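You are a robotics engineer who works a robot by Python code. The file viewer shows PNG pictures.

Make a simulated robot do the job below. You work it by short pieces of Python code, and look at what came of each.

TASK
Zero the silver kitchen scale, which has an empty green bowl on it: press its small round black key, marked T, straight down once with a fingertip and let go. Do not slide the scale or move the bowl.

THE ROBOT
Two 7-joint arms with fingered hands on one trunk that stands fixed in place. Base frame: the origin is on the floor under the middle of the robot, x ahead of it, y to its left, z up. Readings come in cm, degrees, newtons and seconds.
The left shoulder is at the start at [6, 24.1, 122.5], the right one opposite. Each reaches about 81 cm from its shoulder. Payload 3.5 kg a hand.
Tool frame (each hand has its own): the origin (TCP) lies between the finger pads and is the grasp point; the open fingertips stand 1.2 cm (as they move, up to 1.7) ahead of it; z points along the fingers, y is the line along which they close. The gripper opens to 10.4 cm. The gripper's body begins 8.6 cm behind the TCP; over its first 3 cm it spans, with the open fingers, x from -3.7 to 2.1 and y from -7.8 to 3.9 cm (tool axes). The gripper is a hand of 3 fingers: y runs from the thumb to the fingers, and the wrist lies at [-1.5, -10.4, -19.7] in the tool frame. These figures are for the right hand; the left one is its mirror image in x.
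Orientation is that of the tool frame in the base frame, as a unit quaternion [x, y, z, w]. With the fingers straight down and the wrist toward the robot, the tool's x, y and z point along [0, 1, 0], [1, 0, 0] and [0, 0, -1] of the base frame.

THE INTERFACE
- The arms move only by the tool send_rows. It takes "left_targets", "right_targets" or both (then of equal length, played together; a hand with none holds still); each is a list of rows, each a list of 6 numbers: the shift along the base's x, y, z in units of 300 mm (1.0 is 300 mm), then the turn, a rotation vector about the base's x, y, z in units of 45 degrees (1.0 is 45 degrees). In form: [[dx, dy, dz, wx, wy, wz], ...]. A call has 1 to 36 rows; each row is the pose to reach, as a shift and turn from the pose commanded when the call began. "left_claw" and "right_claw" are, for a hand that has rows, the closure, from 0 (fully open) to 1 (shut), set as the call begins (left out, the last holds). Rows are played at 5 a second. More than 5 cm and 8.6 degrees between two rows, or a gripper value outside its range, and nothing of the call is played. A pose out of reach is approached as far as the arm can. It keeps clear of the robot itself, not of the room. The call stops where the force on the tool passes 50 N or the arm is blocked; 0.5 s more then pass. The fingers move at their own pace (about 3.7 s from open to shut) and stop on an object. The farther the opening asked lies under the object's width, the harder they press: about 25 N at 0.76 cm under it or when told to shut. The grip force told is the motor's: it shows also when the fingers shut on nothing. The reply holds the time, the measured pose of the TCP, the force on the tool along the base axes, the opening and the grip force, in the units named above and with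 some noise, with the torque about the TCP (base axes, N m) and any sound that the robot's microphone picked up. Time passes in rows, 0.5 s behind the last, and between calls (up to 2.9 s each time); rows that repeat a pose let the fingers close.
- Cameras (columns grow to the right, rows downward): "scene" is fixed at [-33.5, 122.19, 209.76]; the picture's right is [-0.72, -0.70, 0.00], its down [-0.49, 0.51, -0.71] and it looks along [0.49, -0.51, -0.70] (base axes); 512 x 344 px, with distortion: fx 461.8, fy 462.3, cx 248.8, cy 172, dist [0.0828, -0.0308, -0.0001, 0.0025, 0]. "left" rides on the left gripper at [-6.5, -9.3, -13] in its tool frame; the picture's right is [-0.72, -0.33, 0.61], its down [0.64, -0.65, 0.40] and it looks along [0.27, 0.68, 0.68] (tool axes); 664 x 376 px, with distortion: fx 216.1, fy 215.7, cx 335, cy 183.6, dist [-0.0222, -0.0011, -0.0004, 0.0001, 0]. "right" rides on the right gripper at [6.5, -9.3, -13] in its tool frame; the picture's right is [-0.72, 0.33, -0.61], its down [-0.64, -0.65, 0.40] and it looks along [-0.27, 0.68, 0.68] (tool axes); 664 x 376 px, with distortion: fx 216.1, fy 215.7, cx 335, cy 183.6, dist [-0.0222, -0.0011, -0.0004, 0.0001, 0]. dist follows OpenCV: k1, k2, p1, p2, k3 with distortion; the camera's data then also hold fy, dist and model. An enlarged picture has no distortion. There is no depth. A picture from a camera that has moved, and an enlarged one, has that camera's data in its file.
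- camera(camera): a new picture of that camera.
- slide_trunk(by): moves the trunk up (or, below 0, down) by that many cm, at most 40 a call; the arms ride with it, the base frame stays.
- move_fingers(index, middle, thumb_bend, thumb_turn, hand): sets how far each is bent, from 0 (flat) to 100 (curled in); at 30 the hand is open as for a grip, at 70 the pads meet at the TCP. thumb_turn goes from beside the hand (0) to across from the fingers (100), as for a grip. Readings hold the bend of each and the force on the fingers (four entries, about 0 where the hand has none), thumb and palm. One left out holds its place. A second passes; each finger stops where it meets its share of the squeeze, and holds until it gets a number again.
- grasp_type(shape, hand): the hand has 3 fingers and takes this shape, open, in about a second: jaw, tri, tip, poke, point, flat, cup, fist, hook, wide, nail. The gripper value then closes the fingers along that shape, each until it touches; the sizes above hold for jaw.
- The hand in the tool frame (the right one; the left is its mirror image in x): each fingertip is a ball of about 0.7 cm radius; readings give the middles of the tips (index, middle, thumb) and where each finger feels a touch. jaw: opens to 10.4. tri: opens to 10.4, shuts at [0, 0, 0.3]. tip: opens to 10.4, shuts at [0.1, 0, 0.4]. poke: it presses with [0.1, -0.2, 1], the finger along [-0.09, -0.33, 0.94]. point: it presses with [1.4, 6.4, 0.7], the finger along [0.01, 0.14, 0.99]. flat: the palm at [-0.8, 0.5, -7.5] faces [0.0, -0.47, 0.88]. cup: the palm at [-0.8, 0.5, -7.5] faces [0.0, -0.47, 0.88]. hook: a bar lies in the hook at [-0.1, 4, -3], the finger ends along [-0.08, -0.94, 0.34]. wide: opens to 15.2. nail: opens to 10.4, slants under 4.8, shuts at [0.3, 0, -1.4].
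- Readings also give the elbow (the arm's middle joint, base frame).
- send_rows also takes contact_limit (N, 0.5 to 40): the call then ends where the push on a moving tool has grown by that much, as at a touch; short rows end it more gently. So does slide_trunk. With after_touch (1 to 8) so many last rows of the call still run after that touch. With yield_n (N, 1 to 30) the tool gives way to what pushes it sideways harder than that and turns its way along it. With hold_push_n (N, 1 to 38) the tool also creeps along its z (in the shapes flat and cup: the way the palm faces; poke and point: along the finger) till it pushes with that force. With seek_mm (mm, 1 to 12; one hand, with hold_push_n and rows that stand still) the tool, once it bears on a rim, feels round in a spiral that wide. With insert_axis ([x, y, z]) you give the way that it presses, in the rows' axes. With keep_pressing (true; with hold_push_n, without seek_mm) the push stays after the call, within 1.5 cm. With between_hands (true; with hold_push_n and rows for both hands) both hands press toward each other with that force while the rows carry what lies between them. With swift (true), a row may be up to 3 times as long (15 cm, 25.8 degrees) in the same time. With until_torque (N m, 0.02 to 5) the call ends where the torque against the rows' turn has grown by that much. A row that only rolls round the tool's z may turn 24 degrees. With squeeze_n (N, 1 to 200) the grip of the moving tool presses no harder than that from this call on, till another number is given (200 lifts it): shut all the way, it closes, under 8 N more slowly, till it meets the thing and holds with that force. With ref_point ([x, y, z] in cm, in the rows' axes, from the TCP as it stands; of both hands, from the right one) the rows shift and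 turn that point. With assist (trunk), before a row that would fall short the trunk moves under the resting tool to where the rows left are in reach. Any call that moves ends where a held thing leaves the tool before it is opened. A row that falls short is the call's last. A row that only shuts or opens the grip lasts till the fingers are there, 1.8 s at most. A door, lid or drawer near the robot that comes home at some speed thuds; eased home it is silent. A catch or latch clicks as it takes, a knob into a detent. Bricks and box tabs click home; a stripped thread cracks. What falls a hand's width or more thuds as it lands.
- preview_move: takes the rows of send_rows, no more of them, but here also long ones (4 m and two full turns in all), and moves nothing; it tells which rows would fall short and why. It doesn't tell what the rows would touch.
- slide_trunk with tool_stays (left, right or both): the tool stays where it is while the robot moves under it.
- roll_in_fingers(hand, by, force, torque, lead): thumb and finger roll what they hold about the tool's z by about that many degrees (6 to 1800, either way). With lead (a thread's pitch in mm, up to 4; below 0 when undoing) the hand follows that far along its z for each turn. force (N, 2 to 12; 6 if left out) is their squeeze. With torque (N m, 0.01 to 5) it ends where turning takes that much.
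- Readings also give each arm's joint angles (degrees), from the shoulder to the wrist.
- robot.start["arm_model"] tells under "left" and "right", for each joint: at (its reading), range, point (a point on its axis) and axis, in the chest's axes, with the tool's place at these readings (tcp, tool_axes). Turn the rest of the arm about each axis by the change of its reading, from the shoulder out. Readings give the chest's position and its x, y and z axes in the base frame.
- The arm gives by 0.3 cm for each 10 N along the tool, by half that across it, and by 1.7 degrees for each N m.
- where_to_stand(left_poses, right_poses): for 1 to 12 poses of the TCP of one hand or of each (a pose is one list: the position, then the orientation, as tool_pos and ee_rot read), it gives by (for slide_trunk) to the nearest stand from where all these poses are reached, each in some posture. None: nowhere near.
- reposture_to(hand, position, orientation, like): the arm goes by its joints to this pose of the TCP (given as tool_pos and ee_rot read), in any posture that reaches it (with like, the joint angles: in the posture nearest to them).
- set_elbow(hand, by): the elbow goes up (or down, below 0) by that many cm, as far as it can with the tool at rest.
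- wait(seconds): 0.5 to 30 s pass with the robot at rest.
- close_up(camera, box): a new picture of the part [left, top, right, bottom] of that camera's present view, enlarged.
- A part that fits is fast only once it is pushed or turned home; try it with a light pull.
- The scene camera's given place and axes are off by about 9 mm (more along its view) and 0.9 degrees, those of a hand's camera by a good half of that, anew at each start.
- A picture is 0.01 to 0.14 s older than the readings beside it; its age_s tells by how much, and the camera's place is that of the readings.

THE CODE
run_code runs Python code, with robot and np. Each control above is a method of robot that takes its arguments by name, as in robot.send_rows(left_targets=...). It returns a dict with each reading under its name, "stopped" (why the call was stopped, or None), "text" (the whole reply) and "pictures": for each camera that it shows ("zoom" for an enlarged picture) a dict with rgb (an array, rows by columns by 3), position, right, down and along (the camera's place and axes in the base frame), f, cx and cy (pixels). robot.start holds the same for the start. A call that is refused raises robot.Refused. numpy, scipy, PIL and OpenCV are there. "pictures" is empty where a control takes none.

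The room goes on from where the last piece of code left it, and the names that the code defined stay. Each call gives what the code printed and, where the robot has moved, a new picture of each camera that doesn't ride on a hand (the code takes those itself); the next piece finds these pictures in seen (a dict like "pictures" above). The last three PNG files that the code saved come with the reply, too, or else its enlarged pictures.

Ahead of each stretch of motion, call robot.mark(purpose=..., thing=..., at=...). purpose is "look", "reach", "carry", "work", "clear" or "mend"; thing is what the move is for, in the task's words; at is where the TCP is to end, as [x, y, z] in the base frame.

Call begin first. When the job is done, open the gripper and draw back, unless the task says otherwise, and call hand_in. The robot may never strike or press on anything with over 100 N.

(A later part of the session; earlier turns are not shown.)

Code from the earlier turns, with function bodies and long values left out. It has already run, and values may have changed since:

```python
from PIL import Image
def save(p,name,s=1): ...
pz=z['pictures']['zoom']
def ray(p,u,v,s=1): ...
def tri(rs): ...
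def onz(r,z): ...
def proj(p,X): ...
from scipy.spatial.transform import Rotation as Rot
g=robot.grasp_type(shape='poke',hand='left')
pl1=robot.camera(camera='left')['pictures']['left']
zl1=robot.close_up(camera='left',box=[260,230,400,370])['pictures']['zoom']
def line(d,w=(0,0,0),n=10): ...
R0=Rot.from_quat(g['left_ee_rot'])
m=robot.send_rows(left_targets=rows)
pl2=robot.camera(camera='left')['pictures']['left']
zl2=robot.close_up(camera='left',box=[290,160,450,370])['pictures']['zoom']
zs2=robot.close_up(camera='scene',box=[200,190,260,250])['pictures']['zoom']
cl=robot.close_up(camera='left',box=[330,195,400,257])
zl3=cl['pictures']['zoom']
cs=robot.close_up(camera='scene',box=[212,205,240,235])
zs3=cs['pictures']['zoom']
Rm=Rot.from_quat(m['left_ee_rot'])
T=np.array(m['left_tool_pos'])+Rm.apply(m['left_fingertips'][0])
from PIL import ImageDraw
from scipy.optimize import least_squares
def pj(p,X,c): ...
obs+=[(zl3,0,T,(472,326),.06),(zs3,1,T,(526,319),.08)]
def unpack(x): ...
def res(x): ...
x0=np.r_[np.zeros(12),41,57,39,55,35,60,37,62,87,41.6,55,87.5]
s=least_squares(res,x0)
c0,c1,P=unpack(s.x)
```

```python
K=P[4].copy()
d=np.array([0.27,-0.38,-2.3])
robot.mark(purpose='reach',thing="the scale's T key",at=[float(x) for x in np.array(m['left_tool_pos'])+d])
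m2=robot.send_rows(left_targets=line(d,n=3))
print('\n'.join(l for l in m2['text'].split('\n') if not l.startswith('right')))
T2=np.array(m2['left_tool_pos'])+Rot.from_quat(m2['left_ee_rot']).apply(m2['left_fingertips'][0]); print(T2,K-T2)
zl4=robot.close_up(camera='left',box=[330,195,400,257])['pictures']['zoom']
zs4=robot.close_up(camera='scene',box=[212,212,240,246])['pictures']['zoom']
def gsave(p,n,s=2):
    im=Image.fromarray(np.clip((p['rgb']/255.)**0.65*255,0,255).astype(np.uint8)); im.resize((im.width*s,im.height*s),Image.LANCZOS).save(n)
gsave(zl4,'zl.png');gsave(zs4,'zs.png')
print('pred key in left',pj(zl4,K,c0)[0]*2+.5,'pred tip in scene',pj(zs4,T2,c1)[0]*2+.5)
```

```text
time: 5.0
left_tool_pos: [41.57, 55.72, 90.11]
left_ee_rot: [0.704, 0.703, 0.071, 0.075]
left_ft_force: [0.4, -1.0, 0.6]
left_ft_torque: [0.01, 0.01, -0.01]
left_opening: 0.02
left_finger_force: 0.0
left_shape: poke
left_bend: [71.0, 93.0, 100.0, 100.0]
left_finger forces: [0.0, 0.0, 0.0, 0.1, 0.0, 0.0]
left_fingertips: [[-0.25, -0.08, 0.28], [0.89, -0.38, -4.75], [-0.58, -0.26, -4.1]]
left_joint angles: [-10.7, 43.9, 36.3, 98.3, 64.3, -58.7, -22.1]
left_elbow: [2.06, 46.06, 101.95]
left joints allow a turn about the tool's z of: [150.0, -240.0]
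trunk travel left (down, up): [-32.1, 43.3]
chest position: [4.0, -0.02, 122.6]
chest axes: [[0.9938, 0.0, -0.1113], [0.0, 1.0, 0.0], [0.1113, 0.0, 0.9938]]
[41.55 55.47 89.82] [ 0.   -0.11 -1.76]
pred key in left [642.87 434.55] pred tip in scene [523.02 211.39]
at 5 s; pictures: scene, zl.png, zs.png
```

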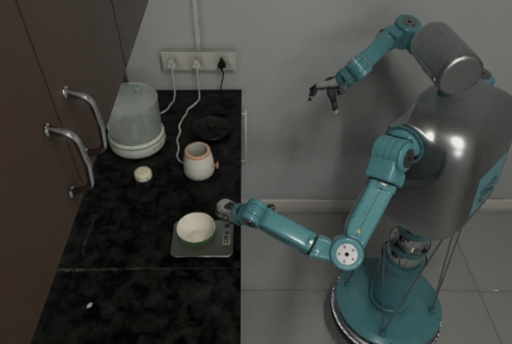

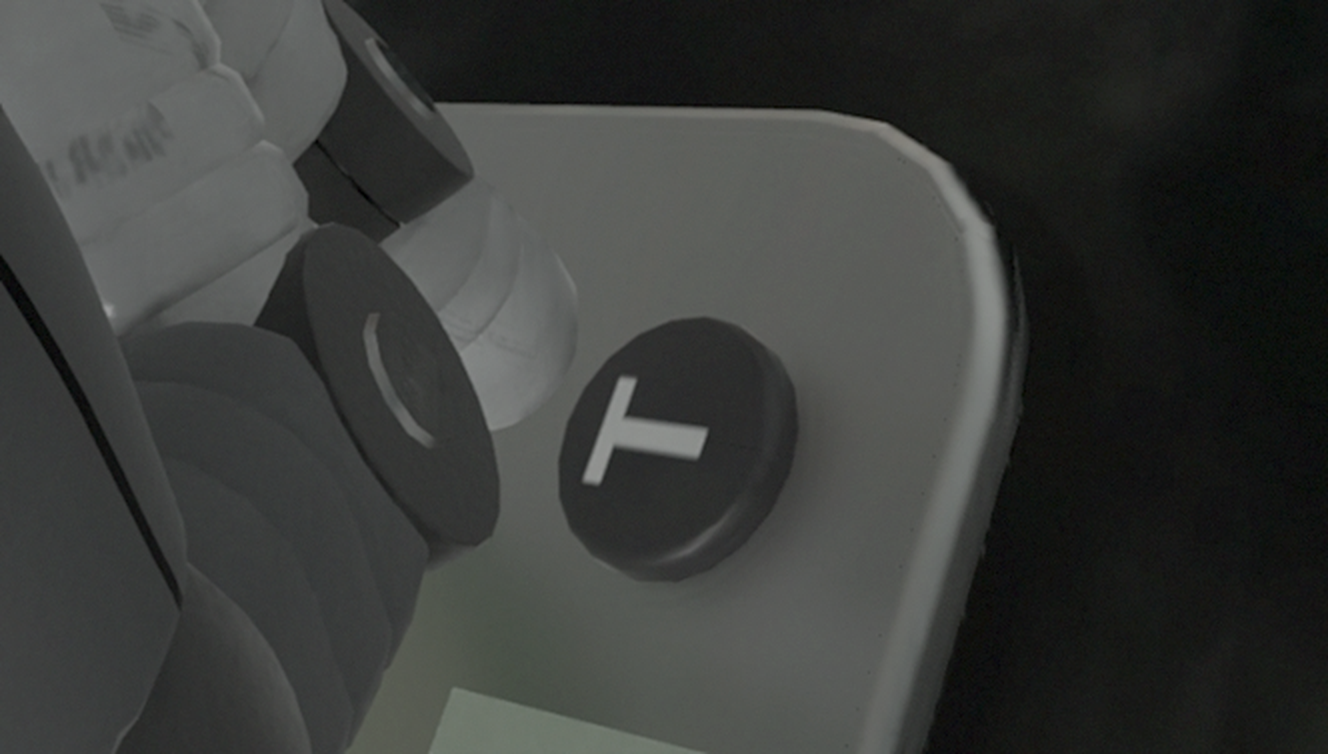

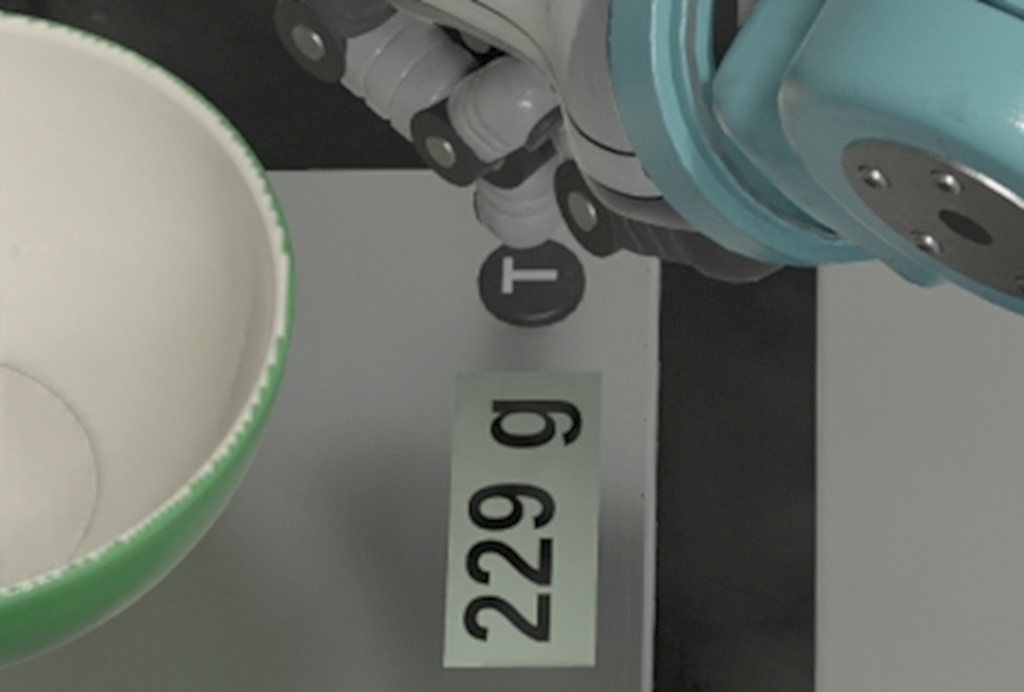

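```python
zsq=[-.3,-.6,-.8]+list(np.arange(-.9,-1.85,-.1))
rows=[[-.03/30,(-.12 if i==0 else -.18)/30,z/30,0,0,0] for i,z in enumerate(zsq)]
rows+=[[-.03/30,-.18/30,z/30,0,0,0] for z in (0.2,1.0)]
robot.mark(purpose='work',thing="the scale's T key",at=[41.55,55.55,88.8])
m3=robot.send_rows(left_targets=rows,contact_limit=5,after_touch=2)
print('\n'.join(l for l in m3['text'].split('\n') if not l.startswith('right')))
zs5=robot.close_up(camera='scene',box=[160,200,250,268])['pictures']['zoom']; save(zs5,'zs.png',2)
zl5=robot.close_up(camera='left',box=[290,160,450,370])['pictures']['zoom']; save(zl5,'zl.png',2)
```

```text
time: 8.9
left_tool_pos: [41.66, 55.62, 91.53]
left_ee_rot: [0.704, 0.703, 0.071, 0.075]
left_ft_force: [0.5, -0.6, 0.5]
left_ft_torque: [-0.02, 0.01, 0.03]
left_opening: 0.02
left_finger_force: 0.1
left_shape: poke
left_bend: [71.0, 93.0, 100.0, 100.0]
left_finger forces: [0.1, 0.0, 0.0, 0.0, 0.0, 0.0]
left_fingertips: [[-0.16, 0.08, 0.28], [0.89, -0.38, -4.75], [-0.58, -0.26, -4.1]]
left_joint angles: [-10.7, 45.0, 37.1, 99.7, 64.4, -60.1, -20.4]
left_elbow: [2.18, 46.59, 102.66]
left joints allow a turn about the tool's z of: [160.0, -240.0]
a touch in row 12; it went on from row 14
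trunk travel left (down, up): [-32.1, 43.3]
chest position: [4.01, -0.02, 122.6]
chest axes: [[0.9938, 0.0, -0.1114], [0.0, 1.0, 0.0], [0.1114, 0.0, 0.9938]]
heard: click
at 9 s; pictures: scene, zs.png, zl.png
```

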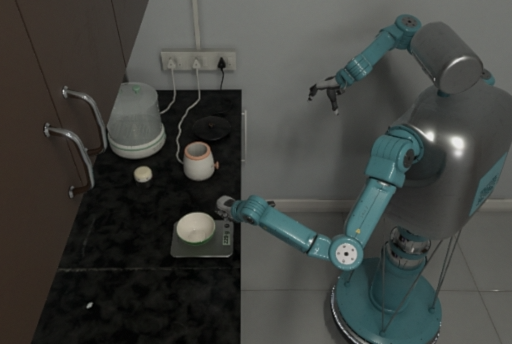

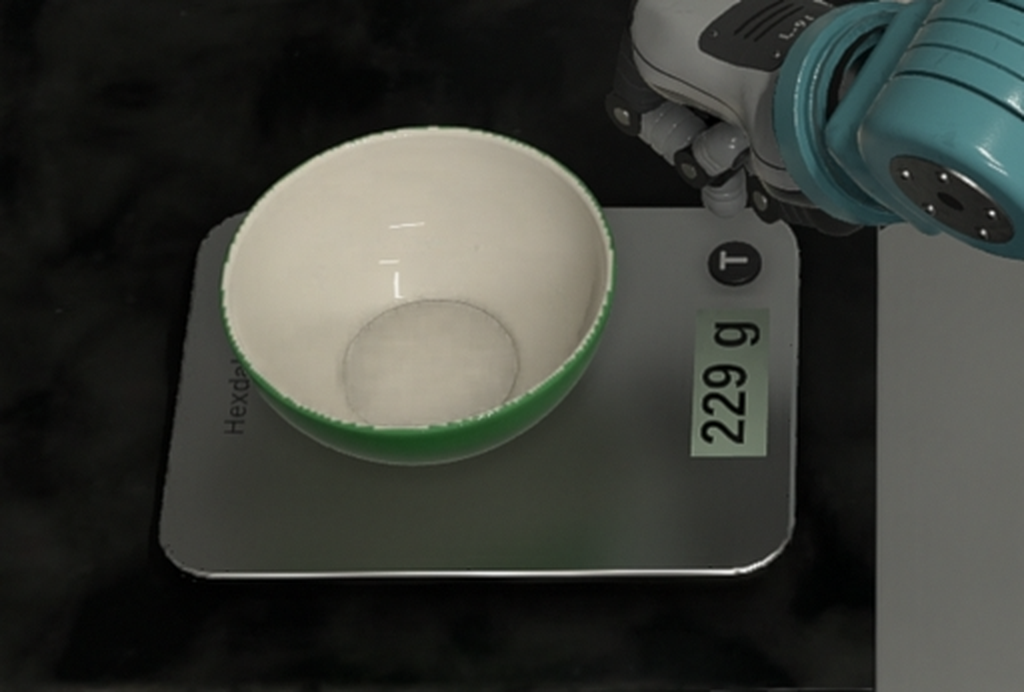

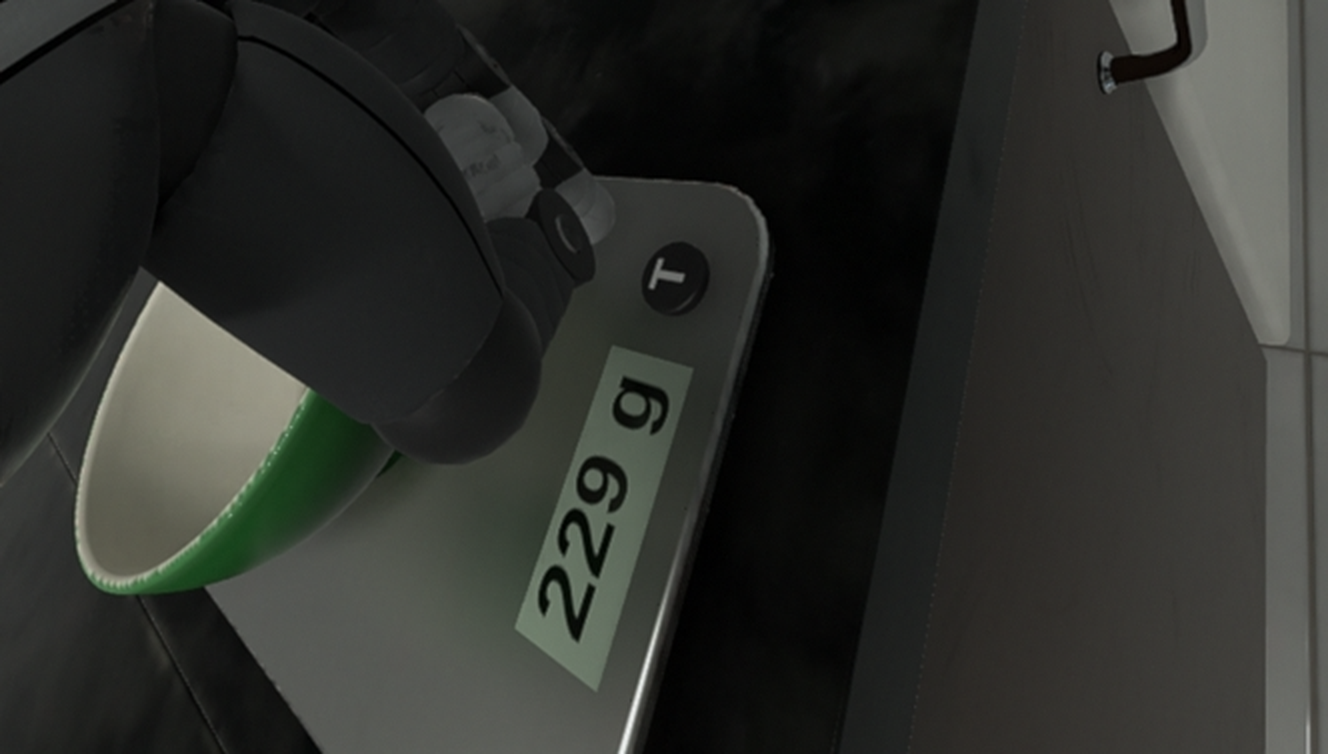

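```python
w=robot.wait(seconds=1.0)
print('\n'.join(l for l in w['text'].split('\n') if not l.startswith('right')))
zs6=robot.close_up(camera='scene',box=[160,200,250,268])['pictures']['zoom']; save(zs6,'zs.png',2)
```

```text
time: 9.9
left_tool_pos: [41.63, 55.62, 91.55]
left_ee_rot: [0.704, 0.703, 0.071, 0.075]
left_ft_force: [0.3, 0.4, -0.2]
left_mean force: [-0.03, -0.03, 0.16]
left_ft_torque: [-0.02, 0.01, -0.02]
left_opening: 0.02
left_finger_force: 0.0
left_shape: poke
left_bend: [71.0, 93.0, 100.0, 100.0]
left_finger forces: [0.0, 0.1, 0.0, 0.1, 0.0, 0.1]
left_fingertips: [[-0.16, 0.08, 0.28], [0.89, -0.38, -4.75], [-0.58, -0.26, -4.1]]
left_joint angles: [-10.8, 45.0, 37.2, 99.7, 64.4, -60.1, -20.4]
left_elbow: [2.16, 46.28, 102.77]
trunk travel left (down, up): [-32.1, 43.3]
chest position: [3.99, -0.02, 122.6]
chest axes: [[0.9938, 0.0, -0.1113], [0.0, 1.0, 0.0], [0.1113, 0.0, 0.9938]]
at 10 s; pictures: scene, zs.png
```

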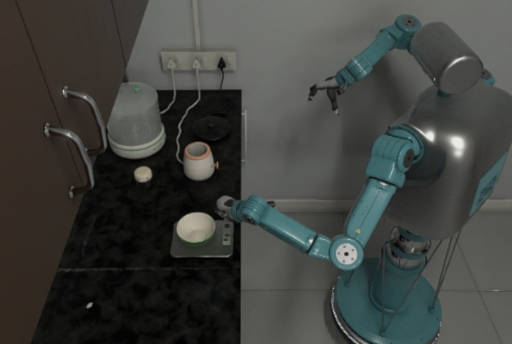

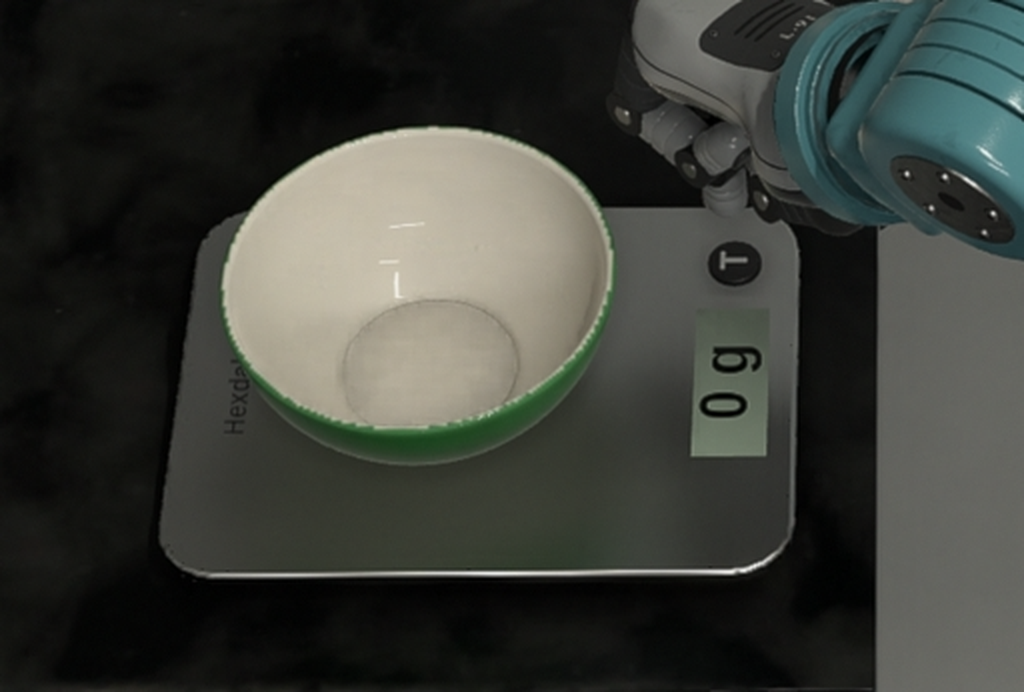

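```python
d=np.array([-4.5,-10,16.])
robot.mark(purpose='clear',thing="the kitchen scale",at=[float(x) for x in np.array(w['left_tool_pos'])+d])
m4=robot.send_rows(left_targets=line(d,n=8),left_claw=0)
print(m4['stopped'],m4['left_tool_pos'],m4['left_opening'])
if m4['left_opening']<5:
    m4=robot.grasp_type(shape='jaw',hand='left')
print('\n'.join(l for l in m4['text'].split('\n') if not l.startswith('right')))
zs7=robot.close_up(camera='scene',box=[160,200,250,268])['pictures']['zoom']
Image.fromarray(np.hstack([pz['rgb'],zs7['rgb']]).astype(np.uint8)).save('cmp.png')
```

```text
None [37.13, 45.65, 107.53] 0.02
time: 12.9
left_tool_pos: [37.15, 45.65, 107.53]
left_ee_rot: [0.703, 0.703, 0.074, 0.074]
left_ft_force: [-0.6, -0.5, -0.9]
left_ft_torque: [0.02, 0.04, 0.03]
left_opening: 9.41
left_finger_force: 0.1
left_shape: jaw
left_bend: [32.0, 36.0, 34.0, 98.0]
left_finger forces: [0.0, 0.1, 0.1, 0.0, 0.0, 0.1]
left_fingertips: [[-0.5, 5.65, 0.4], [1.12, 5.21, 0.48], [0.0, -5.52, 0.3]]
left_joint angles: [-13.6, 52.1, 53.6, 132.7, 67.4, -84.8, 10.0]
left_elbow: [2.03, 49.4, 105.87]
trunk travel left (down, up): [-32.1, 43.3]
chest position: [3.99, -0.02, 122.6]
chest axes: [[0.9938, 0.0, -0.1113], [0.0, 1.0, 0.0], [0.1113, 0.0, 0.9938]]
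at 13 s; pictures: scene, cmp.png
```

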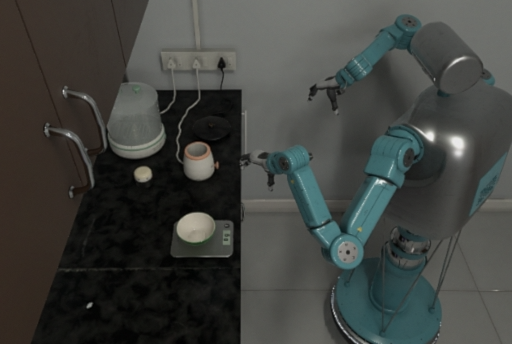

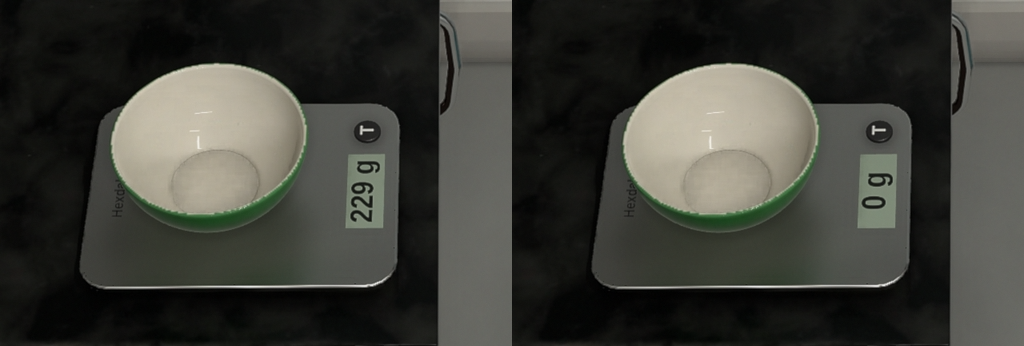

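Request:
hand_in()

```text
Handed in.
```

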